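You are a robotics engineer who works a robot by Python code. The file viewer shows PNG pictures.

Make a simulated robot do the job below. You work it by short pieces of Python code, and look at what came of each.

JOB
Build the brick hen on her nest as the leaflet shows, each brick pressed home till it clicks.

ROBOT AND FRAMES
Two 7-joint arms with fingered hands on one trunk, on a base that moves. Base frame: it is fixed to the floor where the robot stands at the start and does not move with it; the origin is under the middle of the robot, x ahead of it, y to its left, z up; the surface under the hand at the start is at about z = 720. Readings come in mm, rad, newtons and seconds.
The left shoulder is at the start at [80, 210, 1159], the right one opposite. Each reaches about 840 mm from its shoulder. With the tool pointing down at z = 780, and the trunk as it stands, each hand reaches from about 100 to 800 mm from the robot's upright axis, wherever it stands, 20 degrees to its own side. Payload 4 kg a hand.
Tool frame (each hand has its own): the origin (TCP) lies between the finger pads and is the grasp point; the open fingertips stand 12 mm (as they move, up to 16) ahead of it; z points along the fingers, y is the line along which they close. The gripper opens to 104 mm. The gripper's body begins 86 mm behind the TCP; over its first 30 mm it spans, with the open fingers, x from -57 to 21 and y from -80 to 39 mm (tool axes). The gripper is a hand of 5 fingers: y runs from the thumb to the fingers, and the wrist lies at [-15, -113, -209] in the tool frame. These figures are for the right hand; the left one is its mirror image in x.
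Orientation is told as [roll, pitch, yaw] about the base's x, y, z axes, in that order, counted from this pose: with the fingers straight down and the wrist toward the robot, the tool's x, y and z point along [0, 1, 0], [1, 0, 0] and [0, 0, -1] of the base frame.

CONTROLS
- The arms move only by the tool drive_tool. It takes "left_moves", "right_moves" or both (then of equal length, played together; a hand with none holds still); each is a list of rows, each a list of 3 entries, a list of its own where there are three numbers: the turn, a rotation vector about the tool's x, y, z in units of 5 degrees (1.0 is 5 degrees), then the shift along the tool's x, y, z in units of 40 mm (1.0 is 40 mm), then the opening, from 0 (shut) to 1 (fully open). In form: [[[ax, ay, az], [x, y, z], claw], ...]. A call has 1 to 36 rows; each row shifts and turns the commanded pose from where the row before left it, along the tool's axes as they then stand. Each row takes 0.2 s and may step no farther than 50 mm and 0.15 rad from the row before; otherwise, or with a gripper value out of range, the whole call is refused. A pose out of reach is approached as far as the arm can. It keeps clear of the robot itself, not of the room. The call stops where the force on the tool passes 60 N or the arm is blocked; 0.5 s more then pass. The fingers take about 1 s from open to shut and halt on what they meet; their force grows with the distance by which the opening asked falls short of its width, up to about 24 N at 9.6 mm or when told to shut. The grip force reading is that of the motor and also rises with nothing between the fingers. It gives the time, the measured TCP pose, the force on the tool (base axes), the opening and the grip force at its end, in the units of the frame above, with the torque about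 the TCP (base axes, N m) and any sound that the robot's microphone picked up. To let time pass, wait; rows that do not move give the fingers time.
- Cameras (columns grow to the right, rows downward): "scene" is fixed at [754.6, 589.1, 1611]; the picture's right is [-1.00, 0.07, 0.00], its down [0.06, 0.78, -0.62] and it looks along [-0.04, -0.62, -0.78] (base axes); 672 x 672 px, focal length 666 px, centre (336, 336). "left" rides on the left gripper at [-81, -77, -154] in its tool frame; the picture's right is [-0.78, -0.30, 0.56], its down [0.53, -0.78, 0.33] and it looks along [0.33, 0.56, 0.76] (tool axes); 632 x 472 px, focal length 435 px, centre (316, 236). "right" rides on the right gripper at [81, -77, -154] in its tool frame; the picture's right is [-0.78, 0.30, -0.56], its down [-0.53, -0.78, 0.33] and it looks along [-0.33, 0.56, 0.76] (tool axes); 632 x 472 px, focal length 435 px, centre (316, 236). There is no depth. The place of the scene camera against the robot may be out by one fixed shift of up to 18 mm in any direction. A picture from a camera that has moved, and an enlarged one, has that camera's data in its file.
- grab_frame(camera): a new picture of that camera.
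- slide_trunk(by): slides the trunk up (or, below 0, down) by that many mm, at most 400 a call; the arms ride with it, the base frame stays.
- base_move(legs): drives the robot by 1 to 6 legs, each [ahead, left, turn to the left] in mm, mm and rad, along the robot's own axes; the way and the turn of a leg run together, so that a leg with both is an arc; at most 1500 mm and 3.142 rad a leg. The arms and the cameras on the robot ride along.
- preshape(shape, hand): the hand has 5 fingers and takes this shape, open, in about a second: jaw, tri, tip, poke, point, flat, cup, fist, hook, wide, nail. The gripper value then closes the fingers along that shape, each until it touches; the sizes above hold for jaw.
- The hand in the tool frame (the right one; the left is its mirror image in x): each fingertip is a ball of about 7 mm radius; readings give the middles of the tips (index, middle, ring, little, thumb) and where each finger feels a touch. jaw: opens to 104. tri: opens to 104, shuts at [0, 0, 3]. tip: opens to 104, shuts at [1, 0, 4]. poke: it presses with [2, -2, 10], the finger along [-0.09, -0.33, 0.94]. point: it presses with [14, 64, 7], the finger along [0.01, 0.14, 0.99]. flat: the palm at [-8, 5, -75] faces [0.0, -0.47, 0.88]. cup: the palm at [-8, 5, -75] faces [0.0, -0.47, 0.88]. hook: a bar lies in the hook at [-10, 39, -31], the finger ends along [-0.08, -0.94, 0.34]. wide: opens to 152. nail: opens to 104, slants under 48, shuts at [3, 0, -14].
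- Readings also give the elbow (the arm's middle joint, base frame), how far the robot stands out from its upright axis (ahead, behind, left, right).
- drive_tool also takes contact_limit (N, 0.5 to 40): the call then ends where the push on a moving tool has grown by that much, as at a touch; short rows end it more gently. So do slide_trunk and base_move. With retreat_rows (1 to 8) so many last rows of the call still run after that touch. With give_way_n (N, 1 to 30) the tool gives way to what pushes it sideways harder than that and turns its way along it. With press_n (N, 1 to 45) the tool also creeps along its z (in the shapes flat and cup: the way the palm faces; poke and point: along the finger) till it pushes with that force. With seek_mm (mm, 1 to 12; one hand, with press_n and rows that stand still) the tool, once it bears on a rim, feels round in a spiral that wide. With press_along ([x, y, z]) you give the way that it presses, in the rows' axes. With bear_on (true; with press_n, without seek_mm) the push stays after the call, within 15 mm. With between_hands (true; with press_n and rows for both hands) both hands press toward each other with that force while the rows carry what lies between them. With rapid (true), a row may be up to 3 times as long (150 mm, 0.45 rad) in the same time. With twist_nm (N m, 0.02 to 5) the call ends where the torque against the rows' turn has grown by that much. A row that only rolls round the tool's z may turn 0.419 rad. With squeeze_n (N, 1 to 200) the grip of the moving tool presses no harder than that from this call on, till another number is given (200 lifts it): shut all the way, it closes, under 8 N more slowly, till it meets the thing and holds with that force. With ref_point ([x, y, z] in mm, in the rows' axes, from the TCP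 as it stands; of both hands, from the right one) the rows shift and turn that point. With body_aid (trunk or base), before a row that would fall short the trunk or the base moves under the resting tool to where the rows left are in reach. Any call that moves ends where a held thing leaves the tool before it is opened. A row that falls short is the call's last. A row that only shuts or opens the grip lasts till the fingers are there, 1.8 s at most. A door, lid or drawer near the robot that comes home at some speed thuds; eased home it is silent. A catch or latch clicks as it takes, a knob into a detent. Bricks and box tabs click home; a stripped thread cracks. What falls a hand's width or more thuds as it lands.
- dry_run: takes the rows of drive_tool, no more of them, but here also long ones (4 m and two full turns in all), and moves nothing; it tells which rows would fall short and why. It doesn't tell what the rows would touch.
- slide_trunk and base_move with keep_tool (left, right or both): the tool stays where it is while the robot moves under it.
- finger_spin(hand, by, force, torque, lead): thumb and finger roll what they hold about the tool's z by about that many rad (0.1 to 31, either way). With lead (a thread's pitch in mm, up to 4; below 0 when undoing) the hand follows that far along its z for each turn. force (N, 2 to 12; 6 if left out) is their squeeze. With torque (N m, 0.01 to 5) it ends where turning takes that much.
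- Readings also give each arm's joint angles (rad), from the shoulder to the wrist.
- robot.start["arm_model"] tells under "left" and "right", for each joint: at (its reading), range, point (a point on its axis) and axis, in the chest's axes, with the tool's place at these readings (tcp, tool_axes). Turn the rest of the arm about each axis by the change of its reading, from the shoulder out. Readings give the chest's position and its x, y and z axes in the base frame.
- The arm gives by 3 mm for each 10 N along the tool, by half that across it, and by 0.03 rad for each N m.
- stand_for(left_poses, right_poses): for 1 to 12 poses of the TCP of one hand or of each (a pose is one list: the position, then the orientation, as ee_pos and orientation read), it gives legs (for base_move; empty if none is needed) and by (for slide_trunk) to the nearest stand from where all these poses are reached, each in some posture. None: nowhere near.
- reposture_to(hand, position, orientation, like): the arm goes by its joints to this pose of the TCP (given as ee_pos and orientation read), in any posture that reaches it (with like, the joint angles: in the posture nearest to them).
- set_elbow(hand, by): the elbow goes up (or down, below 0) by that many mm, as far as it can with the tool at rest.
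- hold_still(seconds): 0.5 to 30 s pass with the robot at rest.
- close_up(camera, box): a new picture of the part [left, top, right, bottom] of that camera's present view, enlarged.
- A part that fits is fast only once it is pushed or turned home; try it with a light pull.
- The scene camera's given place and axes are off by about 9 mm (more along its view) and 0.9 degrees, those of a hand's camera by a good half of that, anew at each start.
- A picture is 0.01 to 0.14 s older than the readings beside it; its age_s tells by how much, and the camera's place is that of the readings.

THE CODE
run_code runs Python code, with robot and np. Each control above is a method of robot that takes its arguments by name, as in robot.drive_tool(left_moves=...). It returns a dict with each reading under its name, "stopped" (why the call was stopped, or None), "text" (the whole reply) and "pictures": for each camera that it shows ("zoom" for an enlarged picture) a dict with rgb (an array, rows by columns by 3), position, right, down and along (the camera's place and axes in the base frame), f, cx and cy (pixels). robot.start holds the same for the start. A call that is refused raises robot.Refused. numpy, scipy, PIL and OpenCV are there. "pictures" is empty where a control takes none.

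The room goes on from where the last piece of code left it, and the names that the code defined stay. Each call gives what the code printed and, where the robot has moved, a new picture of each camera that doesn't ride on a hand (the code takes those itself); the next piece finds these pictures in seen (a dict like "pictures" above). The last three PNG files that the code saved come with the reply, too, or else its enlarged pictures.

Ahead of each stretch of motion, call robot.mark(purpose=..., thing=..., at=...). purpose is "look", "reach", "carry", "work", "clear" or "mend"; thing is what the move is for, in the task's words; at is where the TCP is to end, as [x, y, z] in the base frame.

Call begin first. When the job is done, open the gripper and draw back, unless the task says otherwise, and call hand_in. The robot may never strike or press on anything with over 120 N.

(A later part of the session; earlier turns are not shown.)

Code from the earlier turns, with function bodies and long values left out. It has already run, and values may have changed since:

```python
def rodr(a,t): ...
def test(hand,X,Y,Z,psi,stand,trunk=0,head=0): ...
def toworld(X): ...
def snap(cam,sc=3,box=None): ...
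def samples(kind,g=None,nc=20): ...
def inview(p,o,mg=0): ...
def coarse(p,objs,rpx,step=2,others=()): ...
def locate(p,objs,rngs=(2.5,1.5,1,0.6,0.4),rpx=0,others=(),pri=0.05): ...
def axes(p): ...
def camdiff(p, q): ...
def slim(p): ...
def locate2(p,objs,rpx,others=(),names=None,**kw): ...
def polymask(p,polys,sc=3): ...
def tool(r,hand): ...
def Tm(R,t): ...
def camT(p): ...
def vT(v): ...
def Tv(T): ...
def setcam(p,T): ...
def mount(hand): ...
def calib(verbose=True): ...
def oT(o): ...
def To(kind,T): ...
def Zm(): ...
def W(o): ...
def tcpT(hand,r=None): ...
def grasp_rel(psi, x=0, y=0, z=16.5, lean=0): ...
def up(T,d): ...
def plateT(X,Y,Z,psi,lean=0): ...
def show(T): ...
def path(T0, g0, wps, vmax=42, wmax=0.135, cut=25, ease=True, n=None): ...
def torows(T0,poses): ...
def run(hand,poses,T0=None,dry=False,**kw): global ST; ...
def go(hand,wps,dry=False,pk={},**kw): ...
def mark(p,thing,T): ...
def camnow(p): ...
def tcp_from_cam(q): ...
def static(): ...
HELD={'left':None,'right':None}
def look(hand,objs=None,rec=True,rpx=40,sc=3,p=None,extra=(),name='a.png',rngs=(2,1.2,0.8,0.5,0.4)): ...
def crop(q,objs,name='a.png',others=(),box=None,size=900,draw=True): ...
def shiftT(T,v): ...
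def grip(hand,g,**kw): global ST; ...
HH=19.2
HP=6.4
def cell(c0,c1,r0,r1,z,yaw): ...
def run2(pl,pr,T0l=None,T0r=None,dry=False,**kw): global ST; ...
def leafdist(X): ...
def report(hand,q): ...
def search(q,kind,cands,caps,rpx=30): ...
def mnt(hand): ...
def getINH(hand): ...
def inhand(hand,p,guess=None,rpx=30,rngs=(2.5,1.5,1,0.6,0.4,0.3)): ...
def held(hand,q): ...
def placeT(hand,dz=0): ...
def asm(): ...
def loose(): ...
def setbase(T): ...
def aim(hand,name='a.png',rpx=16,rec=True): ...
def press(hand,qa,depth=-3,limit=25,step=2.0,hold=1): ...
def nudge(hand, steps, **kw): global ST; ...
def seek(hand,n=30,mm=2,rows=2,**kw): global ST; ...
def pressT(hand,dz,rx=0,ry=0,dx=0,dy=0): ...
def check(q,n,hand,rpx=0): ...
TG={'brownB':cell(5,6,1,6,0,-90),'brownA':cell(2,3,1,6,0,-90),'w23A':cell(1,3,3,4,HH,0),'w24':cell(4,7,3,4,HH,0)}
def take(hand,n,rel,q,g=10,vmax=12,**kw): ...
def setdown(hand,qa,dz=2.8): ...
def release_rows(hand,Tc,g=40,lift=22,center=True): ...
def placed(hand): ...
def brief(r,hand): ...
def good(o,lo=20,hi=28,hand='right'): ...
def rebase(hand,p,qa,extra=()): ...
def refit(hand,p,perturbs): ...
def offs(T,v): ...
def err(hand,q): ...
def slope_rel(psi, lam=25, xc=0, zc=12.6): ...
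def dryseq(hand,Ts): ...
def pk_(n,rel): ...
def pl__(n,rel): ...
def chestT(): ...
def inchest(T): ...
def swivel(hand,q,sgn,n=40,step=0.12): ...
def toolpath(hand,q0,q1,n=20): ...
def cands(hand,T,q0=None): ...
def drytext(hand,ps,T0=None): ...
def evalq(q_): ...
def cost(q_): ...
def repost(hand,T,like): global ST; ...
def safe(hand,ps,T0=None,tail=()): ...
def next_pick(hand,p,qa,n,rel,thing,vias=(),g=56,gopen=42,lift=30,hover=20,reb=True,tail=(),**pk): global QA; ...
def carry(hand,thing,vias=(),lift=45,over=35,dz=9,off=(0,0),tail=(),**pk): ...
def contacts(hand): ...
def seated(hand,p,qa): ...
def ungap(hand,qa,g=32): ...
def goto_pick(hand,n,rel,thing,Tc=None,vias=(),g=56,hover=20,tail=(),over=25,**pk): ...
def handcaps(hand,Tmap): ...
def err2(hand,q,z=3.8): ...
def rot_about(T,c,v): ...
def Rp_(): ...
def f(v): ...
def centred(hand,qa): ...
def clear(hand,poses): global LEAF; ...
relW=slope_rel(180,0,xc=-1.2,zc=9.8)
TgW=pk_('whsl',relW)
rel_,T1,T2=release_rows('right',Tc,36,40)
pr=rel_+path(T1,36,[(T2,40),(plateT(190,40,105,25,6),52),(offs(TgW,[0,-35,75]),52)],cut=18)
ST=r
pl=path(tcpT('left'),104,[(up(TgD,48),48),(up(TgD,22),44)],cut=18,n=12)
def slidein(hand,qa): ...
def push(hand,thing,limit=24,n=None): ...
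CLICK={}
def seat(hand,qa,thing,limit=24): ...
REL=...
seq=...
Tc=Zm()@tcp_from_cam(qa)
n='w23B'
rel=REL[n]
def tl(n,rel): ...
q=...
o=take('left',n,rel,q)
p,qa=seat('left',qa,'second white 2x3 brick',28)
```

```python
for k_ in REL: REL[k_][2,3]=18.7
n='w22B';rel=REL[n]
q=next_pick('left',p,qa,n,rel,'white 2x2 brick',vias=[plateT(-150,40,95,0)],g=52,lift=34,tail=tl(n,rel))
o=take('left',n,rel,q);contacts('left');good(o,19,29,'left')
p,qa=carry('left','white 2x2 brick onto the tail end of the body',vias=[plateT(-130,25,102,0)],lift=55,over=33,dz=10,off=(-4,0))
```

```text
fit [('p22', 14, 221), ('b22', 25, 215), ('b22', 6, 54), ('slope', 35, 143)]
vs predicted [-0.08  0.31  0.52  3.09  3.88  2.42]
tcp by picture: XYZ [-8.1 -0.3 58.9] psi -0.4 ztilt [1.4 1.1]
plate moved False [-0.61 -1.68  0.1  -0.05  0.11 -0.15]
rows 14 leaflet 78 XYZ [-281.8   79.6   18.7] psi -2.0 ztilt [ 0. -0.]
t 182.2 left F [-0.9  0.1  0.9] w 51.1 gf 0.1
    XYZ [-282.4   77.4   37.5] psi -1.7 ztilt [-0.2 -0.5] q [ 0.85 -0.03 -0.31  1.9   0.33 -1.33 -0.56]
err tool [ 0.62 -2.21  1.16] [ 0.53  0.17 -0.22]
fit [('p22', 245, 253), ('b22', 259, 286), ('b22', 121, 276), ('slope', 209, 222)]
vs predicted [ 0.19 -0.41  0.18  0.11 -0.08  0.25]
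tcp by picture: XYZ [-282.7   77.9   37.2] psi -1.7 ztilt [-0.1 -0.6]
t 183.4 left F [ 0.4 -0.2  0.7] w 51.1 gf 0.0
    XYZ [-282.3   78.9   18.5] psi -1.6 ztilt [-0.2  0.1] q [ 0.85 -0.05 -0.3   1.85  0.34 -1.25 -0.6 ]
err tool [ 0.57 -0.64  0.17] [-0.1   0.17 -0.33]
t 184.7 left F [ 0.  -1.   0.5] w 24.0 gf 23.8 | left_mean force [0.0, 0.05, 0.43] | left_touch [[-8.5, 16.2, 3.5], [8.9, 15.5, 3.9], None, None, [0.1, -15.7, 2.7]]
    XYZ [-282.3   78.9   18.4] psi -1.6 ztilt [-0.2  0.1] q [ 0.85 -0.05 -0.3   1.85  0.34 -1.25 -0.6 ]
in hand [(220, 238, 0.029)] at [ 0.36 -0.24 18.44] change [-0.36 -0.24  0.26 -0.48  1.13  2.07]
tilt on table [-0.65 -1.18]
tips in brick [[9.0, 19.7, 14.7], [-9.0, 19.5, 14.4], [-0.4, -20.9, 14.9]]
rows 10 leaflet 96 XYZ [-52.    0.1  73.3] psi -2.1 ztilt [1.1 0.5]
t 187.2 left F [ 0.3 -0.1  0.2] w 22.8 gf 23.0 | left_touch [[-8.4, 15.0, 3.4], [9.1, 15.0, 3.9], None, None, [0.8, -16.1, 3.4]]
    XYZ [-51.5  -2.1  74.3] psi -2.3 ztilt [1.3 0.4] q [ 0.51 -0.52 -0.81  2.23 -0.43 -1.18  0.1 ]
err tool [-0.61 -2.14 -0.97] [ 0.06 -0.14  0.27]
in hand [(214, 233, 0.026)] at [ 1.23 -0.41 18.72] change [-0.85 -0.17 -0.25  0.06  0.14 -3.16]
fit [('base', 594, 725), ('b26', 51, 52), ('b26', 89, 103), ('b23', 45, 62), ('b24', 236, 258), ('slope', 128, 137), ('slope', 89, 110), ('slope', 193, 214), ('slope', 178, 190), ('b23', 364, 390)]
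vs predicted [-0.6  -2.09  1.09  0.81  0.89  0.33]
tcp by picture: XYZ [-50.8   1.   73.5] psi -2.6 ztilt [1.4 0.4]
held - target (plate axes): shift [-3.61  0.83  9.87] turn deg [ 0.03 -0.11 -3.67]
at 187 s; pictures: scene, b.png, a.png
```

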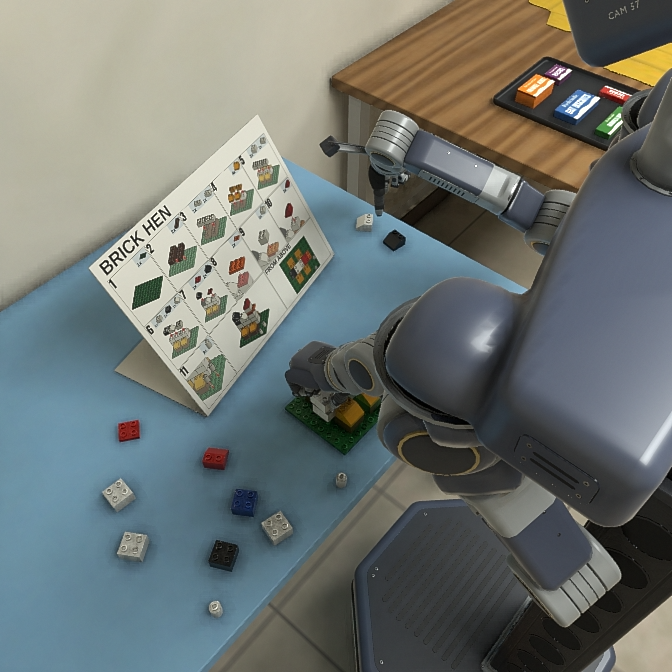

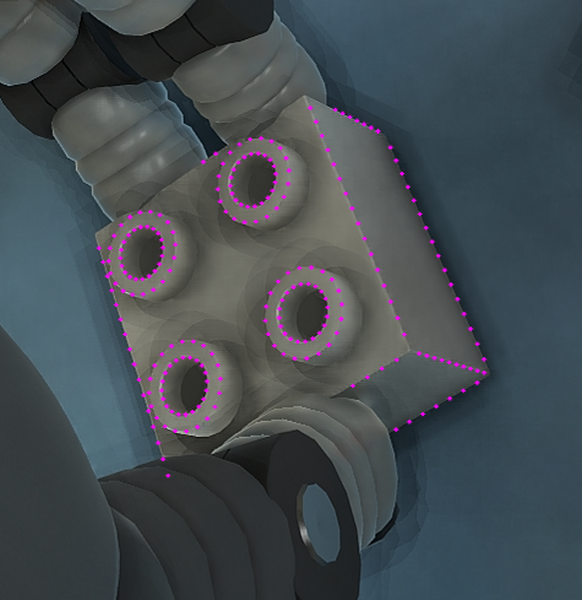

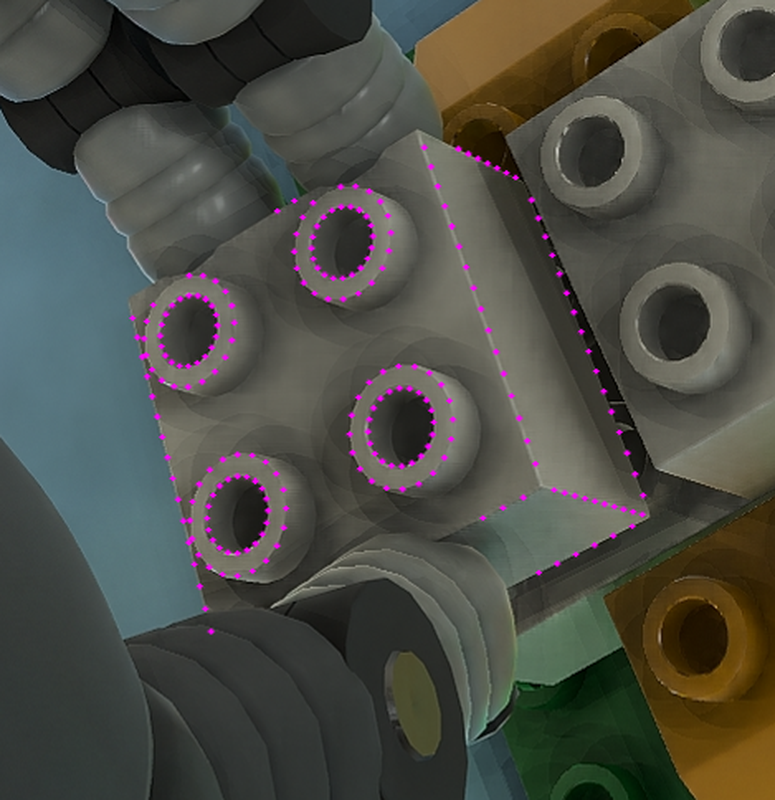

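```python
def done(hand,qa):
    s,t=err2(hand,qa,0);ok=CLICK.get(HELD[hand])=='click' and np.linalg.norm(s)<0.7 and abs(t).max()<1.5;print('DONE?',HELD[hand],ok,s,t);assert ok
p,qa=seat('left',qa,'white 2x2 brick',22);done('left',qa)
n='w22C';rel=REL[n]
q=next_pick('left',p,qa,n,rel,'second white 2x2 brick',vias=[plateT(-200,60,95,-2)],g=52,lift=34,tail=tl(n,rel))
o=take('left',n,rel,q);contacts('left');good(o,19,29,'left')
p,qa=carry('left','white 2x2 brick onto the head end of the body',vias=[plateT(-130,35,104,-2),plateT(-10,3,106,0)],lift=55,over=36,dz=10,off=(4,0))
```

```text
t 188.9 left F [-0.3  0.3 -0.1] w 22.6 gf 23.9 | left_touch [[-8.0, 14.9, 3.1], [8.9, 14.9, 3.9], None, None, [0.7, -17.3, 2.7]]
    XYZ [-47.7  -1.1  67. ] psi 1.1 ztilt [1.2 0.4] q [ 0.5  -0.52 -0.84  2.2  -0.5  -1.17  0.21]
err tool [ 0.48 -1.39 -0.58] [ 0.06  0.06 -0.  ]
in hand [(210, 236, 0.028)] at [ 0.91 -0.55 18.41] change [ 0.28 -0.14  0.24 -0.27 -0.34  0.14]
fit [('base', 619, 736), ('b26', 115, 115), ('b26', 95, 104), ('b23', 23, 28), ('b24', 242, 259), ('slope', 143, 151), ('slope', 71, 76), ('slope', 190, 214), ('slope', 208, 214), ('b23', 354, 389)]
vs predicted [-0.51 -0.26  1.53  0.54  0.74  0.14]
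tcp by picture: XYZ [-47.3   0.4  67.1] psi 0.9 ztilt [1.3 0.3]
held - target (plate axes): shift [ 0.19 -0.09  3.79] turn deg [-0.42 -0.33 -0.08]
err2 (array([ 0.19, -0.1 ,  3.8 ]), array([-0.42, -0.33, -0.08]))
t 190.8 left F [ 0.6 -0.8  5.2] w 23.6 gf 24.2 STOP: stopped in row 7 (left hand): the force on the tool changed by as much as was asked; the commanded pose now li | left_touch [[-8.4, 15.6, 3.6], [8.9, 15.0, 1.5], None, None, [0.7, -17.3, 2.0]] | heard click
    XYZ [-48.7  -0.2  62.4] psi 1.2 ztilt [1.2 1.2] q [ 0.48 -0.53 -0.81  2.18 -0.5  -1.13  0.21]
force plate axes [0.15 0.99 5.2 ]
in hand [(209, 236, 0.03)] at [ 0.98 -0.76 18.23] change [-0.09 -0.2   0.19 -0.45  0.37  0.19]
fit [('base', 569, 678), ('b26', 81, 114), ('b26', 83, 102), ('b23', 15, 18), ('b24', 245, 258), ('slope', 142, 151), ('slope', 69, 76), ('slope', 183, 205), ('slope', 198, 214), ('b23', 361, 390)]
vs predicted [-0.49 -0.82 -0.52  1.12  0.95  0.47]
tcp by picture: XYZ [-47.5   0.5  63. ] psi 0.8 ztilt [1.4 1.1]
held - target (plate axes): shift [-0.02  0.07 -0.14] turn deg [-0.07 -0.06  0.01]
DONE? w22B True [0.05 0.01 0.  ] [-0.07 -0.06  0.01]
fit [('b22', 20, 259), ('slope', 54, 198)]
vs predicted [-0.98 -1.52 -6.46 -1.76  8.37  2.93]
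tcp by picture: XYZ [-43.2  -4.9  65.6] psi 0.2 ztilt [ 2.  -0.2]
plate moved False [-1.03 -0.79 -0.93 -0.05  0.15  0.25]
rows 15 leaflet 74 XYZ [-348.5  136.    18.7] psi -4.9 ztilt [-0. -0.]
t 195.6 left F [ 0.1  0.2 -0.9] w 50.7 gf 0.1
    XYZ [-347.7  132.4   36.1] psi -4.4 ztilt [-0.2 -0.8] q [ 0.93  0.27 -0.36  1.6   0.46 -1.33 -0.62]
err tool [-1.07 -3.55  2.59] [ 0.81  0.17 -0.5 ]
fit [('p22', 257, 260), ('b22', 263, 286)]
vs predicted [-0.34 -0.14  0.32  0.4   0.23 -0.44]
tcp by picture: XYZ [-348.8  132.9   37.9] psi -4.4 ztilt [-0.2 -0.7]
t 196.6 left F [ 0.2  0.1 -0.8] w 50.7 gf 0.0
    XYZ [-347.9  135.1   17.6] psi -4.9 ztilt [-0.3 -0.3] q [ 0.93  0.25 -0.35  1.55  0.47 -1.26 -0.67]
err tool [-0.59 -0.82  1.06] [0.29 0.23 0.08]
t 197.9 left F [0. 0. 0.] w 23.7 gf 23.8 | left_mean force [0.03, -0.07, 0.35] | left_touch [[-7.9, 15.5, 3.5], [9.2, 15.8, 3.9], None, None, [0.2, -15.8, 2.5]]
    XYZ [-348.1  135.1   18. ] psi -4.9 ztilt [-0.2 -0.2] q [ 0.93  0.25 -0.35  1.55  0.47 -1.26 -0.67]
in hand [(214, 238, 0.03)] at [ 0.61  0.5  16.93] change [-0.61  0.5   1.77 -1.01  0.95  1.27]
tilt on table [-0.14 -1.63]
tips in brick [[8.2, 19.4, 12.8], [-8.2, 19.7, 13.5], [0.0, -20.7, 13.8]]
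rows 14 leaflet 83 XYZ [36.3 -0.8 71.8] psi -1.3 ztilt [1. 1.]
t 201.8 left F [ 0.7 -1.1 -0.4] w 22.9 gf 23.4 | left_touch [[-8.1, 15.1, 3.8], [8.3, 16.3, 3.6], None, None, [1.0, -16.1, 2.0]]
    XYZ [34.5 -1.6 73. ] psi -1.3 ztilt [1.2 1. ] q [ 0.45 -0.26 -1.23  2.04 -0.64 -1.39  0.62]
err tool [ 1.75 -0.81 -1.25] [ 0.   -0.21  0.07]
in hand [(211, 238, 0.031)] at [ 0.53  0.12 17.28] change [ 0.02 -0.32 -0.29  0.29 -0.74 -2.44]
fit [('base', 627, 721), ('b26', 46, 61), ('b24', 56, 67), ('slope', 32, 111), ('slope', 50, 63), ('b23', 79, 178)]
vs predicted [-0.46 -0.36  1.06  0.87  0.56  0.96]
tcp by picture: XYZ [35.7 -1.3 71.4] psi -1.5 ztilt [1.1 1. ]
held - target (plate axes): shift [ 3.53 -0.86  9.22] turn deg [ 0.32 -0.88 -2.69]
at 202 s; pictures: scene, b.png, a.png
```

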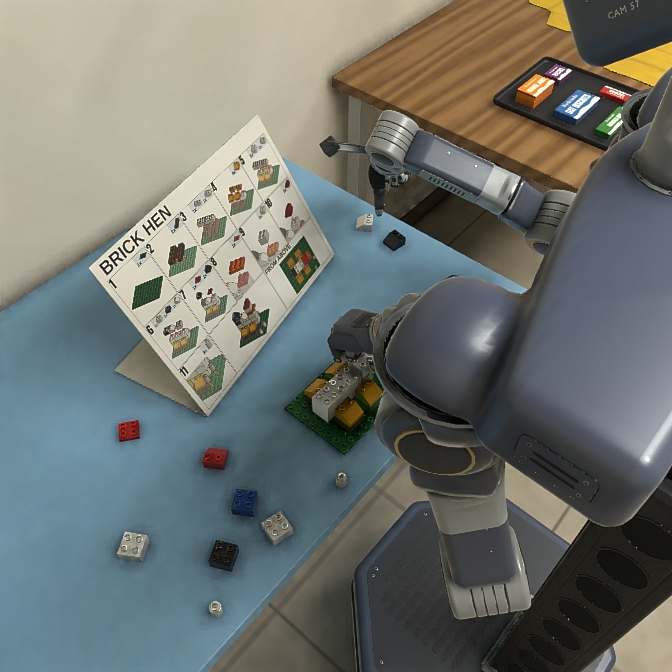

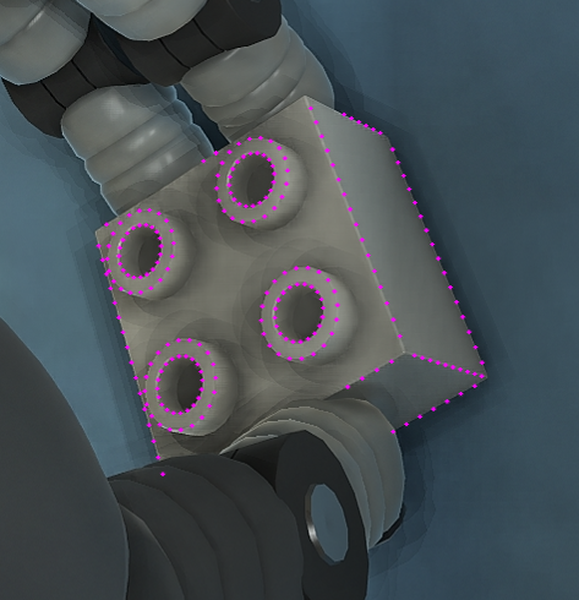

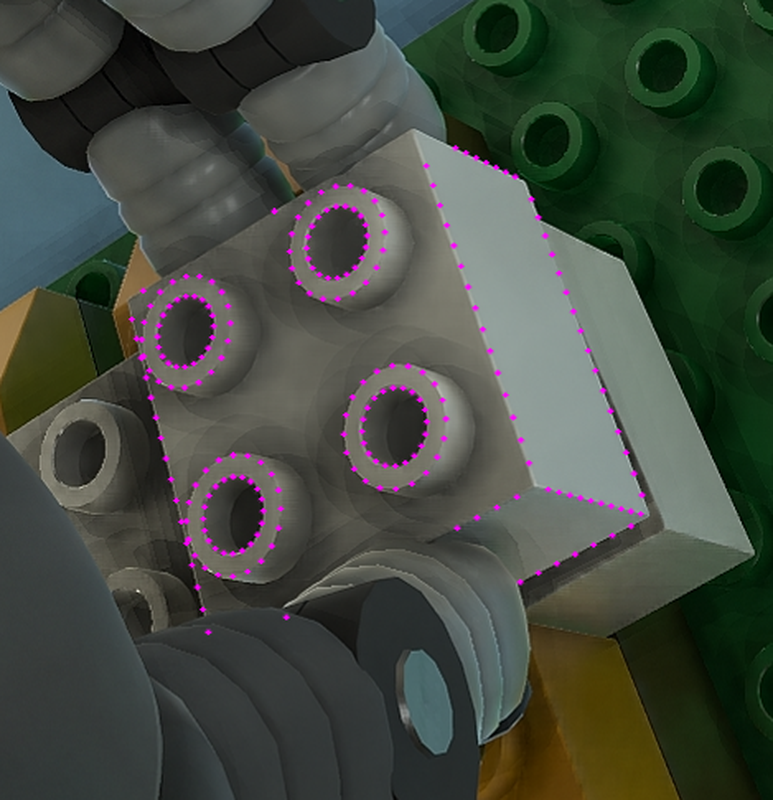

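```python
p,qa=seat('left',qa,'second white 2x2 brick',22);done('left',qa)
n='black';rel=REL[n]
q=next_pick('left',p,qa,n,rel,'black 2x2 brick',vias=[plateT(-120,-15,100,10),plateT(-240,-38,85,22)],g=50,lift=36,tail=tl(n,rel))
o=take('left',n,rel,q);contacts('left');good(o,19,29,'left')
p,qa=carry('left','black 2x2 brick onto the tail',vias=[plateT(-140,-18,118,10)],lift=60,over=30,dz=9)
```

```text
t 203.3 left F [0.3 0.2 1.1] w 23.1 gf 23.7 | left_touch [[-8.1, 16.3, 3.6], [7.9, 15.1, 4.1], None, None, [0.4, -16.4, 3.9]]
    XYZ [32.1  0.3 66.9] psi 1.0 ztilt [-0.1  0.7] q [ 0.47 -0.25 -1.26  2.02 -0.67 -1.41  0.67]
err tool [ 0.31  0.63 -1.95] [-0.01  0.25  0.15]
in hand [(216, 248, 0.03)] at [ 0.25  0.09 17.19] change [ 0.23 -0.04  0.04  0.03 -0.11  0.45]
fit [('base', 631, 707), ('b26', 60, 67), ('b24', 56, 67), ('slope', 39, 112), ('slope', 48, 62), ('b23', 70, 171)]
vs predicted [-0.82  1.35  1.54  0.62  0.71  0.13]
tcp by picture: XYZ [32.   0.9 66.4] psi 0.9 ztilt [0.  0.8]
held - target (plate axes): shift [-0.3   1.18  4.32] turn deg [0.07 0.07 0.16]
err2 (array([-0.47,  1.32,  3.99]), array([0.07, 0.07, 0.16]))
t 204.1 left F [0.5 0.2 0.8] w 23.1 gf 23.8 | left_touch [[-7.3, 15.4, 3.9], [8.2, 15.8, 4.1], None, None, [-0.1, -15.5, 2.5]]
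    XYZ [32.4 -1.3 67.9] psi 1.0 ztilt [-0.1  0.7] q [ 0.46 -0.26 -1.25  2.02 -0.68 -1.41  0.67]
force plate axes [-0.49  0.22  0.8 ]
in hand [(213, 246, 0.033)] at [ 0.31  0.04 17.26] change [-0.07  0.01  0.04  0.24  0.03  0.07]
fit [('base', 631, 714), ('b26', 65, 77), ('b24', 55, 61), ('slope', 11, 16), ('slope', 38, 111), ('slope', 48, 57), ('b23', 81, 207)]
vs predicted [-1.17 -0.95  0.24  1.01  0.4   0.48]
tcp by picture: XYZ [32.5 -1.2 66.2] psi 0.8 ztilt [0.  0.9]
held - target (plate axes): shift [ 0.21 -0.86  4.13] turn deg [0.41 0.09 0.19]
err2 (array([ 0.04, -0.72,  3.8 ]), array([0.41, 0.09, 0.19]))
NOT PRESSED
DONE? w22C False [ 0.04 -0.72  3.8 ] [0.41 0.09 0.19]
Traceback (most recent call last):
  File "code82", line 2, in <module>
    p,qa=seat('left',qa,'second white 2x2 brick',22);done('left',qa)
                                                     ~~~~^^^^^^^^^^^
  File "code81", line 3, in done
    s,t=err2(hand,qa,0);ok=CLICK.get(HELD[hand])=='click' and np.linalg.norm(s)<0.7 and abs(t).max()<1.5;print('DONE?',HELD[hand],ok,s,t);assert ok
                                                                                                                                                 ^^
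AssertionError
at 204 s; pictures: scene, a.png
```

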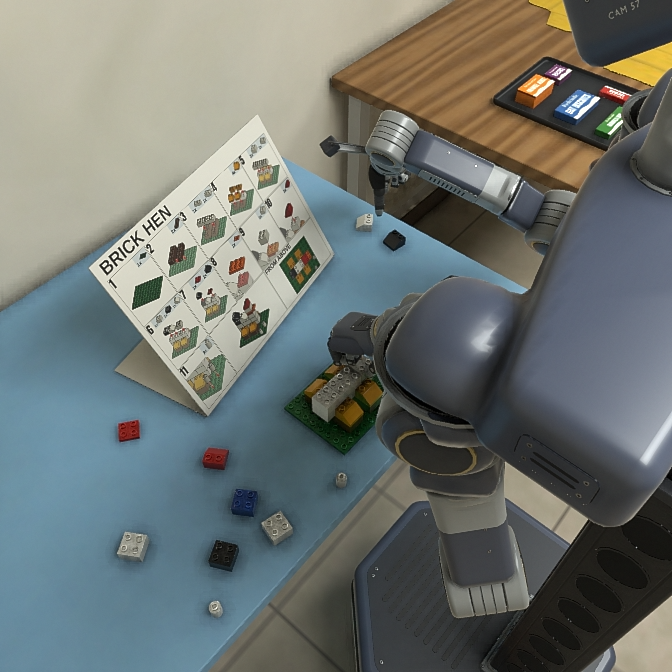

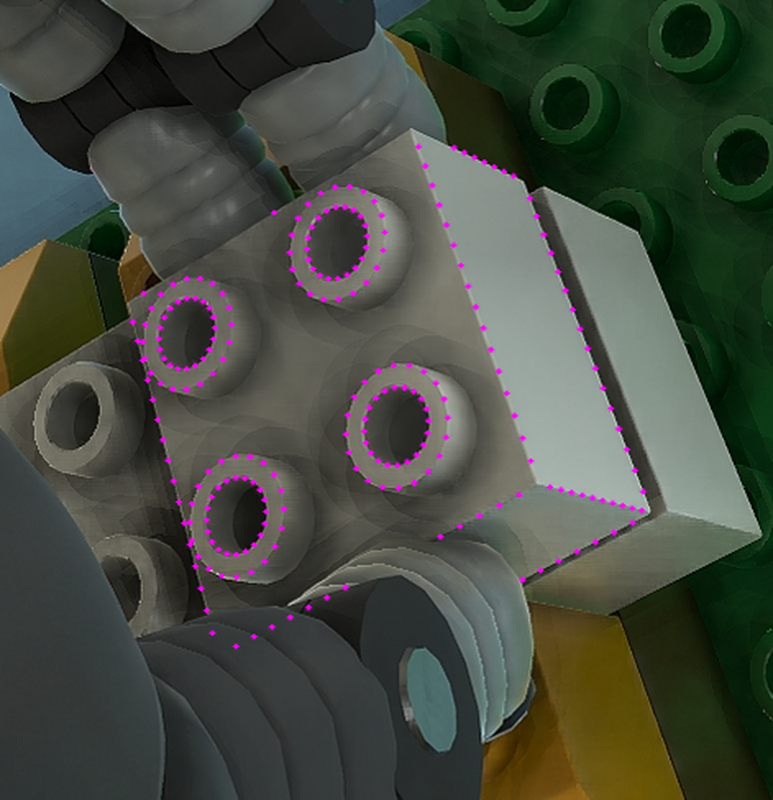

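```python
def slidein(hand,qa):
    s,t=err2(hand,qa,4.2);F=max(0,ST[hand+'_ft_force'][2]);u=(F-1.2)/2.2;d=-s[:2]
    nudge(hand,[(0,0,u),(d[0]*0.6,d[1]*0.6,0),(d[0]*0.4,d[1]*0.4,-0.3),(0,0,-0.6)]);return aim(hand)
p,qa=slidein('left',qa);print(err2('left',qa))
if centred('left',qa): p,qa=push('left','second white 2x2 brick',22)
done('left',qa)
```

```text
t 205.1 left F [-0.7 -0.2  3.7] w 23.2 gf 23.8 | left_touch [[-7.1, 15.1, 4.0], [8.1, 15.1, 4.1], None, None, [0.4, -16.2, 2.4]]
    XYZ [32.4 -1.3 64.9] psi 1.0 ztilt [-0.1  0.7] q [ 0.46 -0.26 -1.25  2.02 -0.67 -1.4   0.67]
force plate axes [ 0.63 -0.36  3.7 ]
in hand [(213, 247, 0.036)] at [ 0.19 -0.03 17.03] change [ 0.11 -0.15  0.23 -0.25  0.    0.01]
fit [('base', 645, 712), ('b26', 62, 71), ('b24', 63, 67), ('slope', 40, 112), ('slope', 46, 59), ('b23', 66, 175)]
vs predicted [-0.33  0.81 -0.97  0.62  0.29  0.45]
tcp by picture: XYZ [32.3 -0.3 65.3] psi 0.8 ztilt [0.1 0.8]
held - target (plate axes): shift [ 0.08 -0.09  3.42] turn deg [0.12 0.05 0.19]
(array([ 0.25, -0.22,  3.75]), array([0.12, 0.05, 0.19]))
t 206.8 left F [ 0.5 -0.2  3.1] w 23.8 gf 23.6 STOP: stopped in row 6 (left hand): the force on the tool changed by as much as was asked; the commanded pose now li | left_touch [[-9.2, 14.8, 3.7], [8.7, 16.5, 3.2], None, None, [-0.9, -16.0, 3.3]] | heard click
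    XYZ [31.7  0.8 61.5] psi 1.3 ztilt [0.3 1.3] q [ 0.45 -0.27 -1.22  2.01 -0.68 -1.38  0.67]
force plate axes [-0.21  0.5   3.1 ]
in hand [(211, 244, 0.027)] at [-0.02 -0.08 17.02] change [ 0.19 -0.1   0.04 -0.42  0.43 -0.61]
fit [('base', 618, 702), ('b26', 46, 59), ('b24', 49, 50), ('slope', 16, 23), ('slope', 34, 103), ('slope', 46, 53), ('b23', 70, 168)]
vs predicted [-0.82  1.8  -1.75 -0.23  0.49 -0.11]
tcp by picture: XYZ [31.7 -0.2 61.7] psi 1.3 ztilt [0.4 1.2]
held - target (plate axes): shift [-0.11  0.07 -0.13] turn deg [0.03 0.1  0.02]
DONE? w22C True [-0.04  0.02  0.  ] [0.03 0.1  0.02]
at 207 s; pictures: scene, a.png
```

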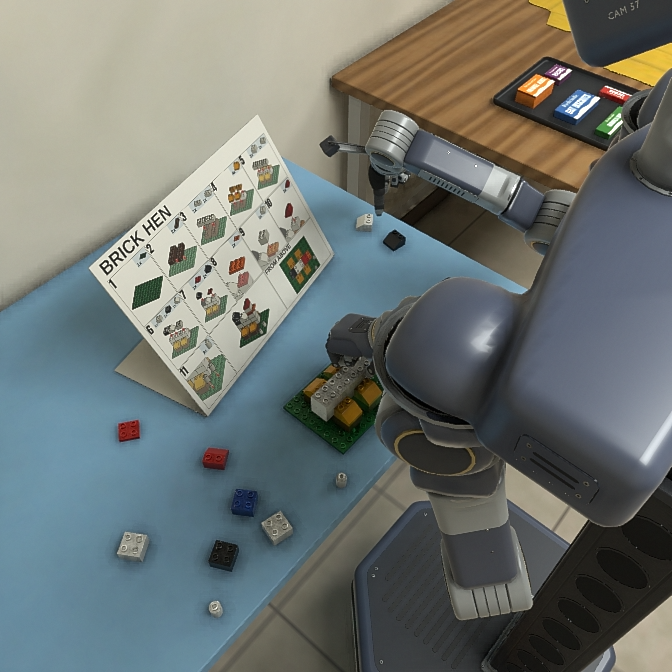

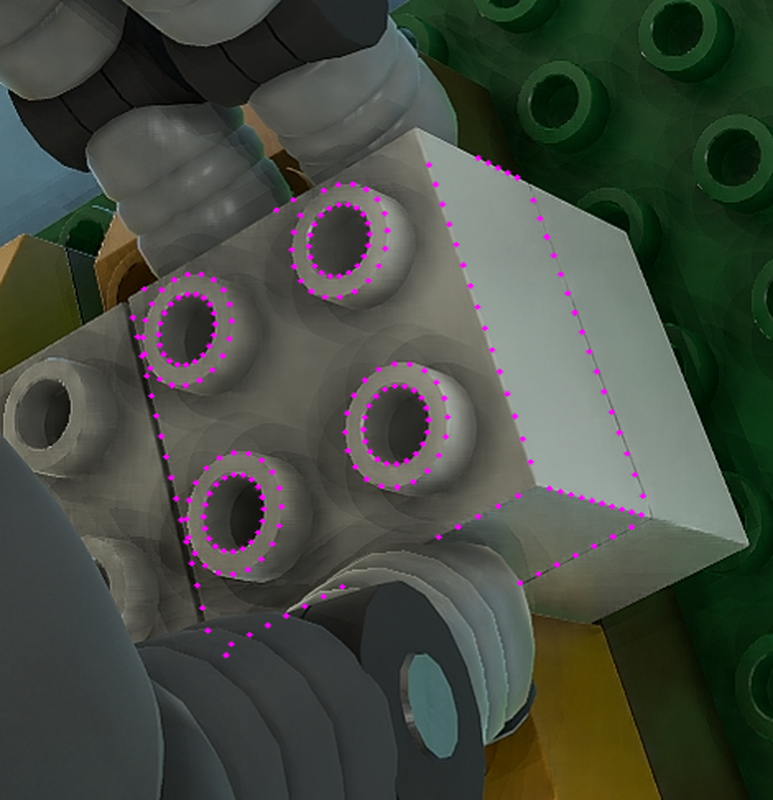

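```python
n='black';rel=REL[n]
q=next_pick('left',p,qa,n,rel,'black 2x2 brick',vias=[plateT(-120,-15,100,10),plateT(-240,-38,85,22)],g=50,lift=36,tail=tl(n,rel))
o=take('left',n,rel,q);contacts('left');good(o,19,29,'left')
p,qa=carry('left','black 2x2 brick onto the tail',vias=[plateT(-140,-18,118,10)],lift=60,over=30,dz=9)
```

```text
fit [('p22', 13, 243), ('slope', 14, 90)]
vs predicted [ 0.03  2.06 -0.55  1.53 -4.79 -0.41]
tcp by picture: XYZ [30.   1.8 62.2] psi 1.5 ztilt [-0.2  2. ]
plate moved False [ 0.74  2.46 -0.89  0.08  0.07 -0.01]
rows 15 leaflet 154 XYZ [-309.9  -47.2   18.7] psi 27.6 ztilt [-0. -0.]
t 210.4 left F [-0.5  0.7 -0.4] w 49.9 gf 0.0
    XYZ [-310.9  -51.6   38.7] psi 27.6 ztilt [-0.1 -0.4] q [ 0.37 -0.51  0.28  2.21  0.21 -1.07 -0.12]
err tool [ 2.85 -3.43  0.03] [0.35 0.29 0.04]
fit [('b22', 197, 221), ('b22', 224, 227), ('b22', 271, 286), ('b22', 248, 262), ('slope', 196, 219)]
vs predicted [-0.91  0.37  1.35  0.01  0.43 -0.11]
tcp by picture: XYZ [-310.2  -52.    39.7] psi 27.6 ztilt [-0.1 -0.5]
t 211.5 left F [-0.5 -0.1  0.4] w 49.9 gf 0.0
    XYZ [-310.5  -46.8   17.5] psi 27.5 ztilt [-0.1  0.1] q [ 0.37 -0.51  0.26  2.13  0.2  -0.98 -0.12]
err tool [0.3  0.64 1.25] [-0.16  0.05  0.09]
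t 212.8 left F [ 0.4 -0.5 -0.4] w 25.7 gf 24.3 | left_mean force [0.12, 0.23, 0.03] | left_touch [[-9.7, 16.2, 3.4], [9.0, 16.0, 3.0], None, None, [-0.8, -16.4, 1.8]]
    XYZ [-310.4  -47.    17.6] psi 27.5 ztilt [-0.1  0.1] q [ 0.37 -0.51  0.26  2.13  0.2  -0.98 -0.12]
in hand [(224, 236, 0.023)] at [ 0.64  0.39 17.15] change [-0.39 -0.64  1.55 -0.04 -0.82  0.24]
tilt on table [ 0.58 -0.29]
tips in brick [[-18.9, 9.6, 13.3], [-19.6, -8.4, 13.9], [21.0, 0.7, 15.0]]
rows 10 leaflet 164 XYZ [-47.4  -0.6  90.2] psi -0.2 ztilt [0.  0.8]
t 215.2 left F [-0.3  0.4  0.2] w 23.7 gf 24.3 | left_touch [[-9.2, 16.0, 4.1], [8.9, 15.8, 3.6], None, None, [-0.2, -15.5, 2.4]]
    XYZ [-48.4   1.7  89. ] psi -0.1 ztilt [0. 1.] q [-0.02 -0.28 -0.55  2.23 -0.45 -1.39  0.45]
err tool [1.07 2.32 1.25] [-0.14  0.03 -0.13]
in hand [(220, 236, 0.024)] at [ 0.66  0.03 17.53] change [ 0.33 -0.06 -0.4  -0.52 -0.35 -0.57]
fit [('base', 580, 701), ('b26', 84, 105), ('b26', 72, 93), ('b23', 31, 48), ('b24', 56, 66), ('slope', 91, 125), ('slope', 95, 110), ('slope', 184, 207), ('slope', 182, 214), ('b23', 325, 368), ('b22', 42, 54), ('b22', 252, 261)]
vs predicted [-0.46 -2.74  1.51  0.22 -0.48 -1.11]
tcp by picture: XYZ [-46.7   4.2  89.7] psi 0.0 ztilt [0.1 1.1]
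held - target (plate axes): shift [0.63 4.59 8.15] turn deg [-0.06  0.47 -0.32]
at 215 s; pictures: scene, b.png, a.png
```

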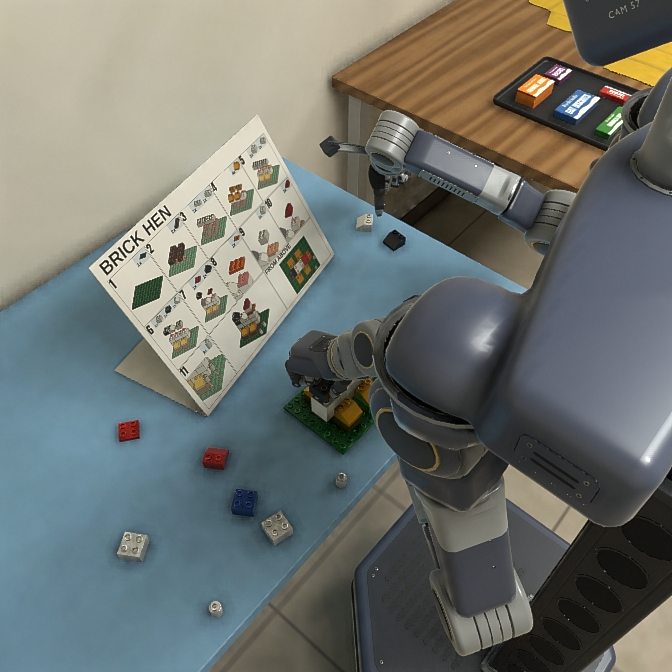

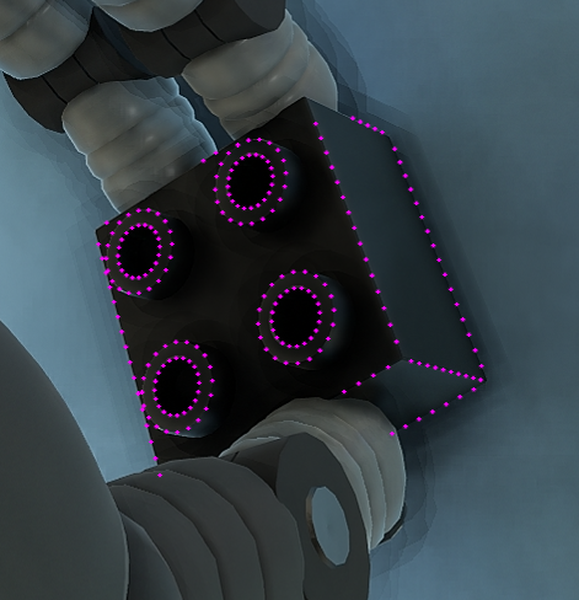

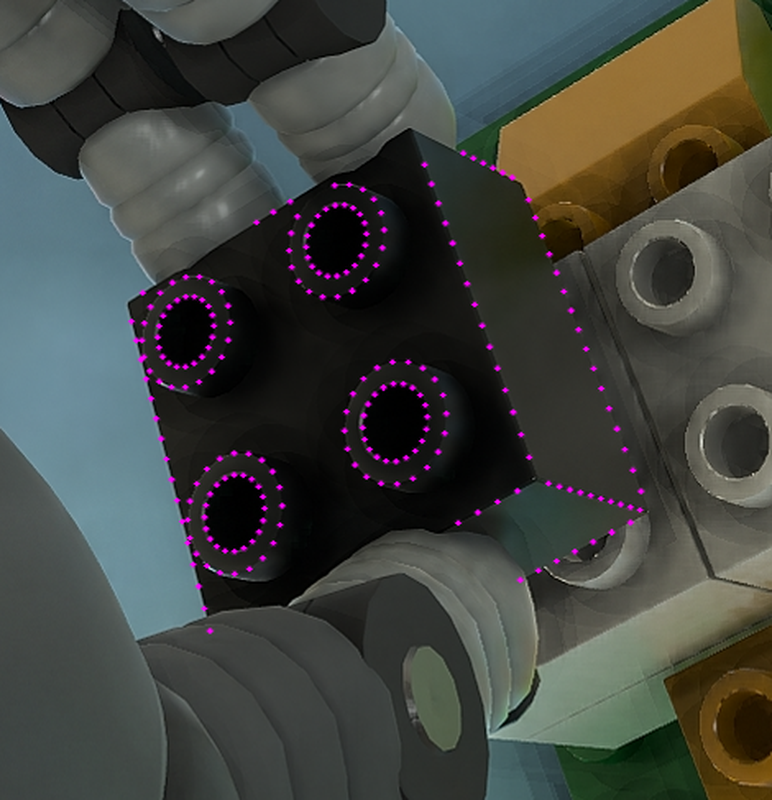

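```python
p,qa=seat('left',qa,'black 2x2 brick',22);done('left',qa)
n='w22D';rel=REL[n]
q=next_pick('left',p,qa,n,rel,'third white 2x2 brick',vias=[plateT(-220,25,108,15)],g=52,lift=34,tail=tl(n,rel))
o=take('left',n,rel,q);contacts('left');good(o,19,29,'left')
p,qa=carry('left','white 2x2 brick onto the neck',vias=[plateT(-150,20,128,10),plateT(-15,2,128,1)],lift=60,over=32,dz=9)
```

```text
t 216.4 left F [-0.5  0.9  0.3] w 23.7 gf 23.5 | left_touch [[-9.5, 15.8, 4.4], [9.0, 15.8, 4.5], None, None, [0.9, -16.0, 3.3]]
    XYZ [-47.4  -4.   85.8] psi 0.3 ztilt [0.5 0.9] q [-0.02 -0.31 -0.54  2.24 -0.46 -1.36  0.46]
err tool [-0.14 -3.55 -1.47] [0.26 0.03 0.05]
in hand [(223, 236, 0.024)] at [ 0.7   0.06 17.55] change [-0.02 -0.01 -0.03  0.    0.01  0.01]
fit [('base', 632, 761), ('b26', 100, 104), ('b26', 94, 104), ('b23', 27, 42), ('b24', 57, 66), ('slope', 85, 119), ('slope', 95, 110), ('slope', 189, 214), ('slope', 187, 214), ('b23', 334, 369), ('b22', 36, 43), ('b22', 251, 261)]
vs predicted [-0.52 -2.39  1.27 -0.23 -0.11 -0.91]
tcp by picture: XYZ [-47.5  -1.   86. ] psi 0.4 ztilt [0.5 1.1]
held - target (plate axes): shift [-0.06 -0.59  4.41] turn deg [-0.11  0.01  0.05]
err2 (array([-0.23, -0.45,  4.07]), array([-0.11,  0.01,  0.05]))
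t 218.4 left F [ 1.6 -0.5  3.3] w 23.8 gf 24.2 STOP: stopped in row 7 (left hand): the force on the tool changed by as much as was asked; the commanded pose now li | left_touch [[-9.2, 15.0, 4.1], [9.0, 15.9, 2.7], None, None, [0.3, -17.3, 2.4]] | heard click
    XYZ [-47.5  -1.1  81.4] psi 0.2 ztilt [0.7 1.3] q [-0.02 -0.32 -0.53  2.23 -0.46 -1.33  0.46]
force plate axes [-0.76  1.49  3.3 ]
in hand [(225, 236, 0.028)] at [ 0.98 -0.55 17.02] change [ 0.61 -0.29  0.54 -0.23 -0.1  -0.39]
fit [('base', 592, 723), ('b26', 101, 104), ('b26', 95, 104), ('b23', 29, 38), ('b24', 58, 66), ('slope', 87, 119), ('slope', 92, 101), ('slope', 192, 214), ('slope', 190, 214), ('b23', 334, 369), ('b22', 37, 39), ('b22', 253, 261)]
vs predicted [-0.47 -1.91  0.48 -0.84 -0.26 -1.44]
tcp by picture: XYZ [-47.1   0.1  81.2] psi 0.6 ztilt [0.8 1.3]
held - target (plate axes): shift [ 0.14 -0.03  0.1 ] turn deg [ 0.01 -0.02 -0.15]
DONE? black True [0.09 0.01 0.  ] [ 0.01 -0.02 -0.15]
fit [('b22', 7, 88), ('slope', 28, 193)]
vs predicted [ 0.58 -1.6  -1.74 -4.48 -3.71  0.84]
tcp by picture: XYZ [-48.5  -2.9  83.1] psi 0.9 ztilt [-0.2  0.9]
plate moved False [-0.41 -1.65 -0.53  0.01  0.07 -0.31]
rows 15 leaflet 120 XYZ [-383.4   55.2   18.7] psi 32.6 ztilt [-0.  0.]
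t 222.8 left F [-0.1  1.1  0.3] w 51.3 gf 0.0
    XYZ [-385.2   53.2   38.1] psi 32.5 ztilt [-0.5 -0.2] q [ 0.49 -0.    0.19  1.87  0.07 -1.22 -0.12]
err tool [ 2.55 -0.78  0.57] [-0.11  0.51  0.08]
fit [('p22', 36, 36), ('b22', 270, 286)]
vs predicted [-0.31  1.38  0.1   0.12  0.07 -0.33]
tcp by picture: XYZ [-384.    54.1   37.2] psi 32.5 ztilt [-0.4 -0.2]
t 224.0 left F [ 0.5 -0.6  0.2] w 51.3 gf 0.1
    XYZ [-384.3   55.7   19.4] psi 32.5 ztilt [-0.2 -0. ] q [ 0.49 -0.02  0.19  1.82  0.07 -1.16 -0.11]
err tool [ 0.44  0.88 -0.69] [-0.11  0.22  0.12]
t 225.3 left F [-0.5  0.1  0.2] w 24.8 gf 23.8 | left_mean force [-0.06, 0.07, 0.22] | left_touch [[-7.5, 17.0, 4.0], [9.7, 16.5, 2.9], None, None, [0.5, -15.9, 2.8]]
    XYZ [-384.2   55.5   19.2] psi 32.5 ztilt [-0.2 -0. ] q [ 0.49 -0.02  0.19  1.82  0.07 -1.16 -0.11]
in hand [(219, 237, 0.032)] at [ 0.6   0.48 18.34] change [-0.48 -0.6   0.36 -0.87 -1.27  0.84]
tilt on table [ 1.01 -1.16]
tips in brick [[-19.7, 8.6, 14.8], [-19.2, -8.5, 14.9], [21.2, -0.5, 14.4]]
rows 14 leaflet 135 XYZ [32.3 -0.9 91.4] psi -0.8 ztilt [0.9 1.3]
t 228.7 left F [ 0.2  0.1 -0.8] w 24.2 gf 23.5 | left_touch [[-7.8, 15.8, 3.5], [7.8, 16.4, 3.6], None, None, [0.7, -16.1, 3.1]]
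    XYZ [33.5 -0.2 92.9] psi -0.6 ztilt [1.3 1.1] q [-0.27 -0.04 -0.65  2.09 -0.52 -1.59  0.78]
err tool [-1.21  0.76 -1.44] [ 0.13 -0.4  -0.25]
in hand [(208, 235, 0.022)] at [ 0.66  0.4  18.63] change [ 0.06 -0.05 -0.28 -0.03 -0.04 -0.91]
fit [('base', 623, 743), ('b26', 69, 76), ('b24', 55, 75), ('slope', 13, 18), ('slope', 45, 101), ('slope', 117, 151), ('b23', 39, 86), ('b22', 69, 78)]
vs predicted [ 0.12 -0.41 -0.74  0.61  0.13 -0.06]
tcp by picture: XYZ [33.7 -0.6 92.9] psi -0.7 ztilt [1.3 1.1]
held - target (plate axes): shift [ 1.48  0.2  10.23] turn deg [-0.17 -0.38 -0.78]
at 229 s; pictures: scene, b.png, a.png
```

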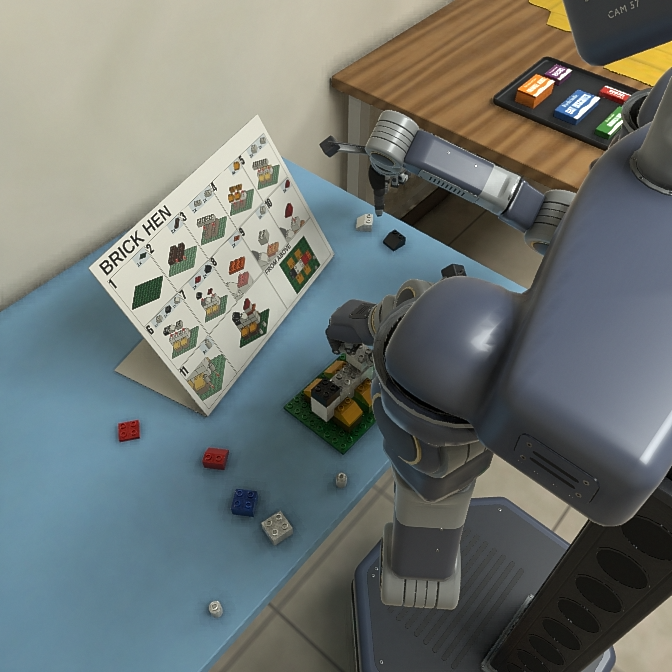

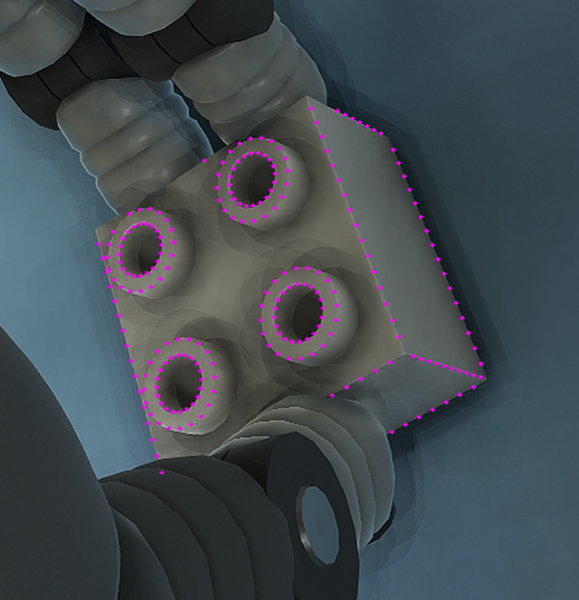

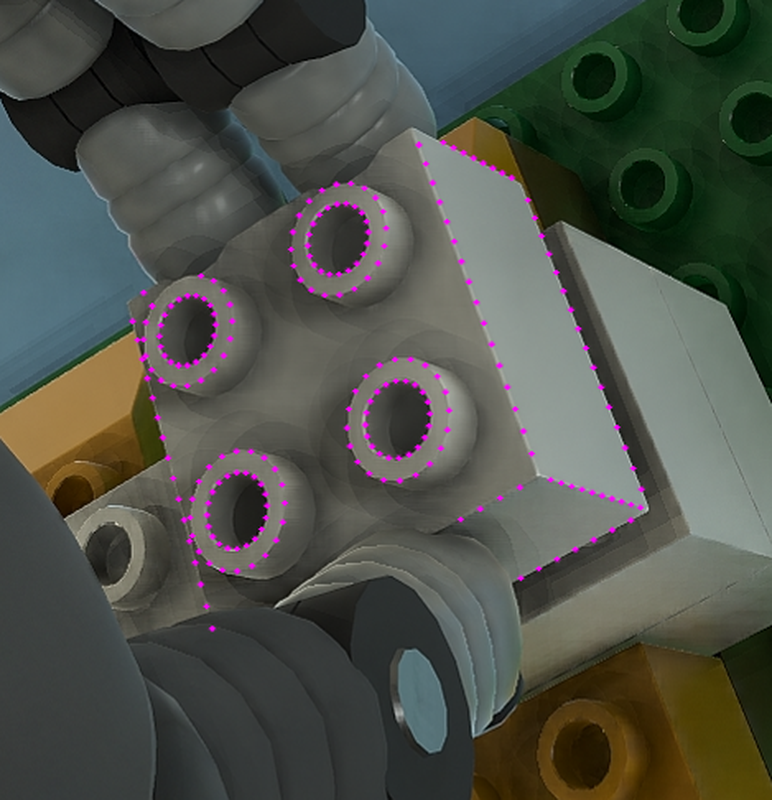

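```python
p,qa=seat('left',qa,'third white 2x2 brick',22);done('left',qa)
qa=rebase('left',p,qa,extra=[held('left',qa)])
Tc=Zm()@tcp_from_cam(qa);rel_,T1,T2=release_rows('left',Tc,42,34)
relP=grasp_rel(0,0,0,10);TgP=pk_('redpl',relP)
pl=rel_+path(T1,42,[(T2,42),(plateT(-150,50,122,-12),46),(plateT(-255,170,90,-30),46),(up(TgP,50),46)],cut=18)
print(show(TgP),len(pl),clear('left',pl),clear('left',[(TgP,104)]),clear('left',[(up(TgP,50),104)]),drytext('left',pl+[(TgP,46)],Tc))
TgW=pk_('whsl',relW);pr=path(tcpT('right'),52,[(up(TgW,42),50),(up(TgW,20),50)],cut=18)
bW=pl__('whsl',relW);print(show(bW),clear('right',pr))
tailW=[TgW,up(TgW,45),plateT(330,150,80,0),plateT(220,70,115,80),plateT(60,20,135,160),up(bW,40),bW]
print(drytext('right',pr+[(T,20) for T in tailW]))
```

```text
t 230.0 left F [ 0.4  0.3 -0.9] w 24.2 gf 24.5 | left_touch [[-7.4, 16.6, 4.0], [8.0, 16.0, 2.7], None, None, [0.1, -16.0, 3.6]]
    XYZ [31.2 -1.  86.5] psi -0.1 ztilt [0.9 1.4] q [-0.27 -0.05 -0.65  2.08 -0.54 -1.57  0.79]
err tool [ 1.19 -0.1  -1.  ] [-0.11 -0.04  0.15]
in hand [(208, 236, 0.023)] at [ 0.66  0.43 18.62] change [-0.01 -0.01 -0.03  0.02 -0.01 -0.02]
fit [('base', 625, 735), ('b26', 69, 75), ('b24', 49, 75), ('slope', 17, 21), ('slope', 48, 100), ('slope', 107, 146), ('b23', 36, 93), ('b22', 68, 77)]
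vs predicted [ 1.06  0.16  0.07  0.76  0.11 -0.29]
tcp by picture: XYZ [32.5 -0.4 87.3] psi -0.2 ztilt [1.  1.5]
held - target (plate axes): shift [0.14 0.48 4.63] turn deg [ 0.15 -0.09 -0.26]
err2 (array([-0.03,  0.62,  4.29]), array([ 0.15, -0.09, -0.26]))
t 231.1 left F [-1.  -0.5  3.8] w 23.8 gf 24.1 | left_touch [[-9.7, 15.0, 4.4], [9.2, 16.2, 4.2], None, None, [1.8, -15.4, 3.1]]
    XYZ [30.9 -2.4 87.1] psi -0.2 ztilt [0.9 1.4] q [-0.27 -0.06 -0.65  2.08 -0.55 -1.56  0.79]
force plate axes [ 1.06 -0.36  3.8 ]
in hand [(202, 231, 0.027)] at [ 0.63  0.33 18.24] change [ 0.16  0.    0.37  0.75  0.33 -3.96]
fit [('base', 615, 737), ('b26', 74, 77), ('b24', 53, 75), ('slope', 14, 18), ('slope', 49, 99), ('slope', 102, 153), ('b23', 40, 87), ('b22', 73, 78)]
vs predicted [ 1.14  0.94 -0.16  0.48 -0.37 -0.43]
tcp by picture: XYZ [32.3 -1.4 86.4] psi -0.1 ztilt [1.  1.6]
held - target (plate axes): shift [-0.04 -0.61  4.08] turn deg [ 0.55 -0.82 -4.18]
err2 (array([-0.17, -0.49,  3.8 ]), array([ 0.55, -0.82, -4.18]))
NOT PRESSED
DONE? w22D False [-0.2  -0.47  3.74] [ 0.55 -0.82 -4.18]
Traceback (most recent call last):
  File "code86", line 2, in <module>
    p,qa=seat('left',qa,'third white 2x2 brick',22);done('left',qa)
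                                                    ~~~~^^^^^^^^^^^
  File "code81", line 3, in done
    s,t=err2(hand,qa,0);ok=CLICK.get(HELD[hand])=='click' and np.linalg.norm(s)<0.7 and abs(t).max()<1.5;print('DONE?',HELD[hand],ok,s,t);assert ok
                                                                                                                                                 ^^
AssertionError
at 231 s; pictures: scene, a.png
```

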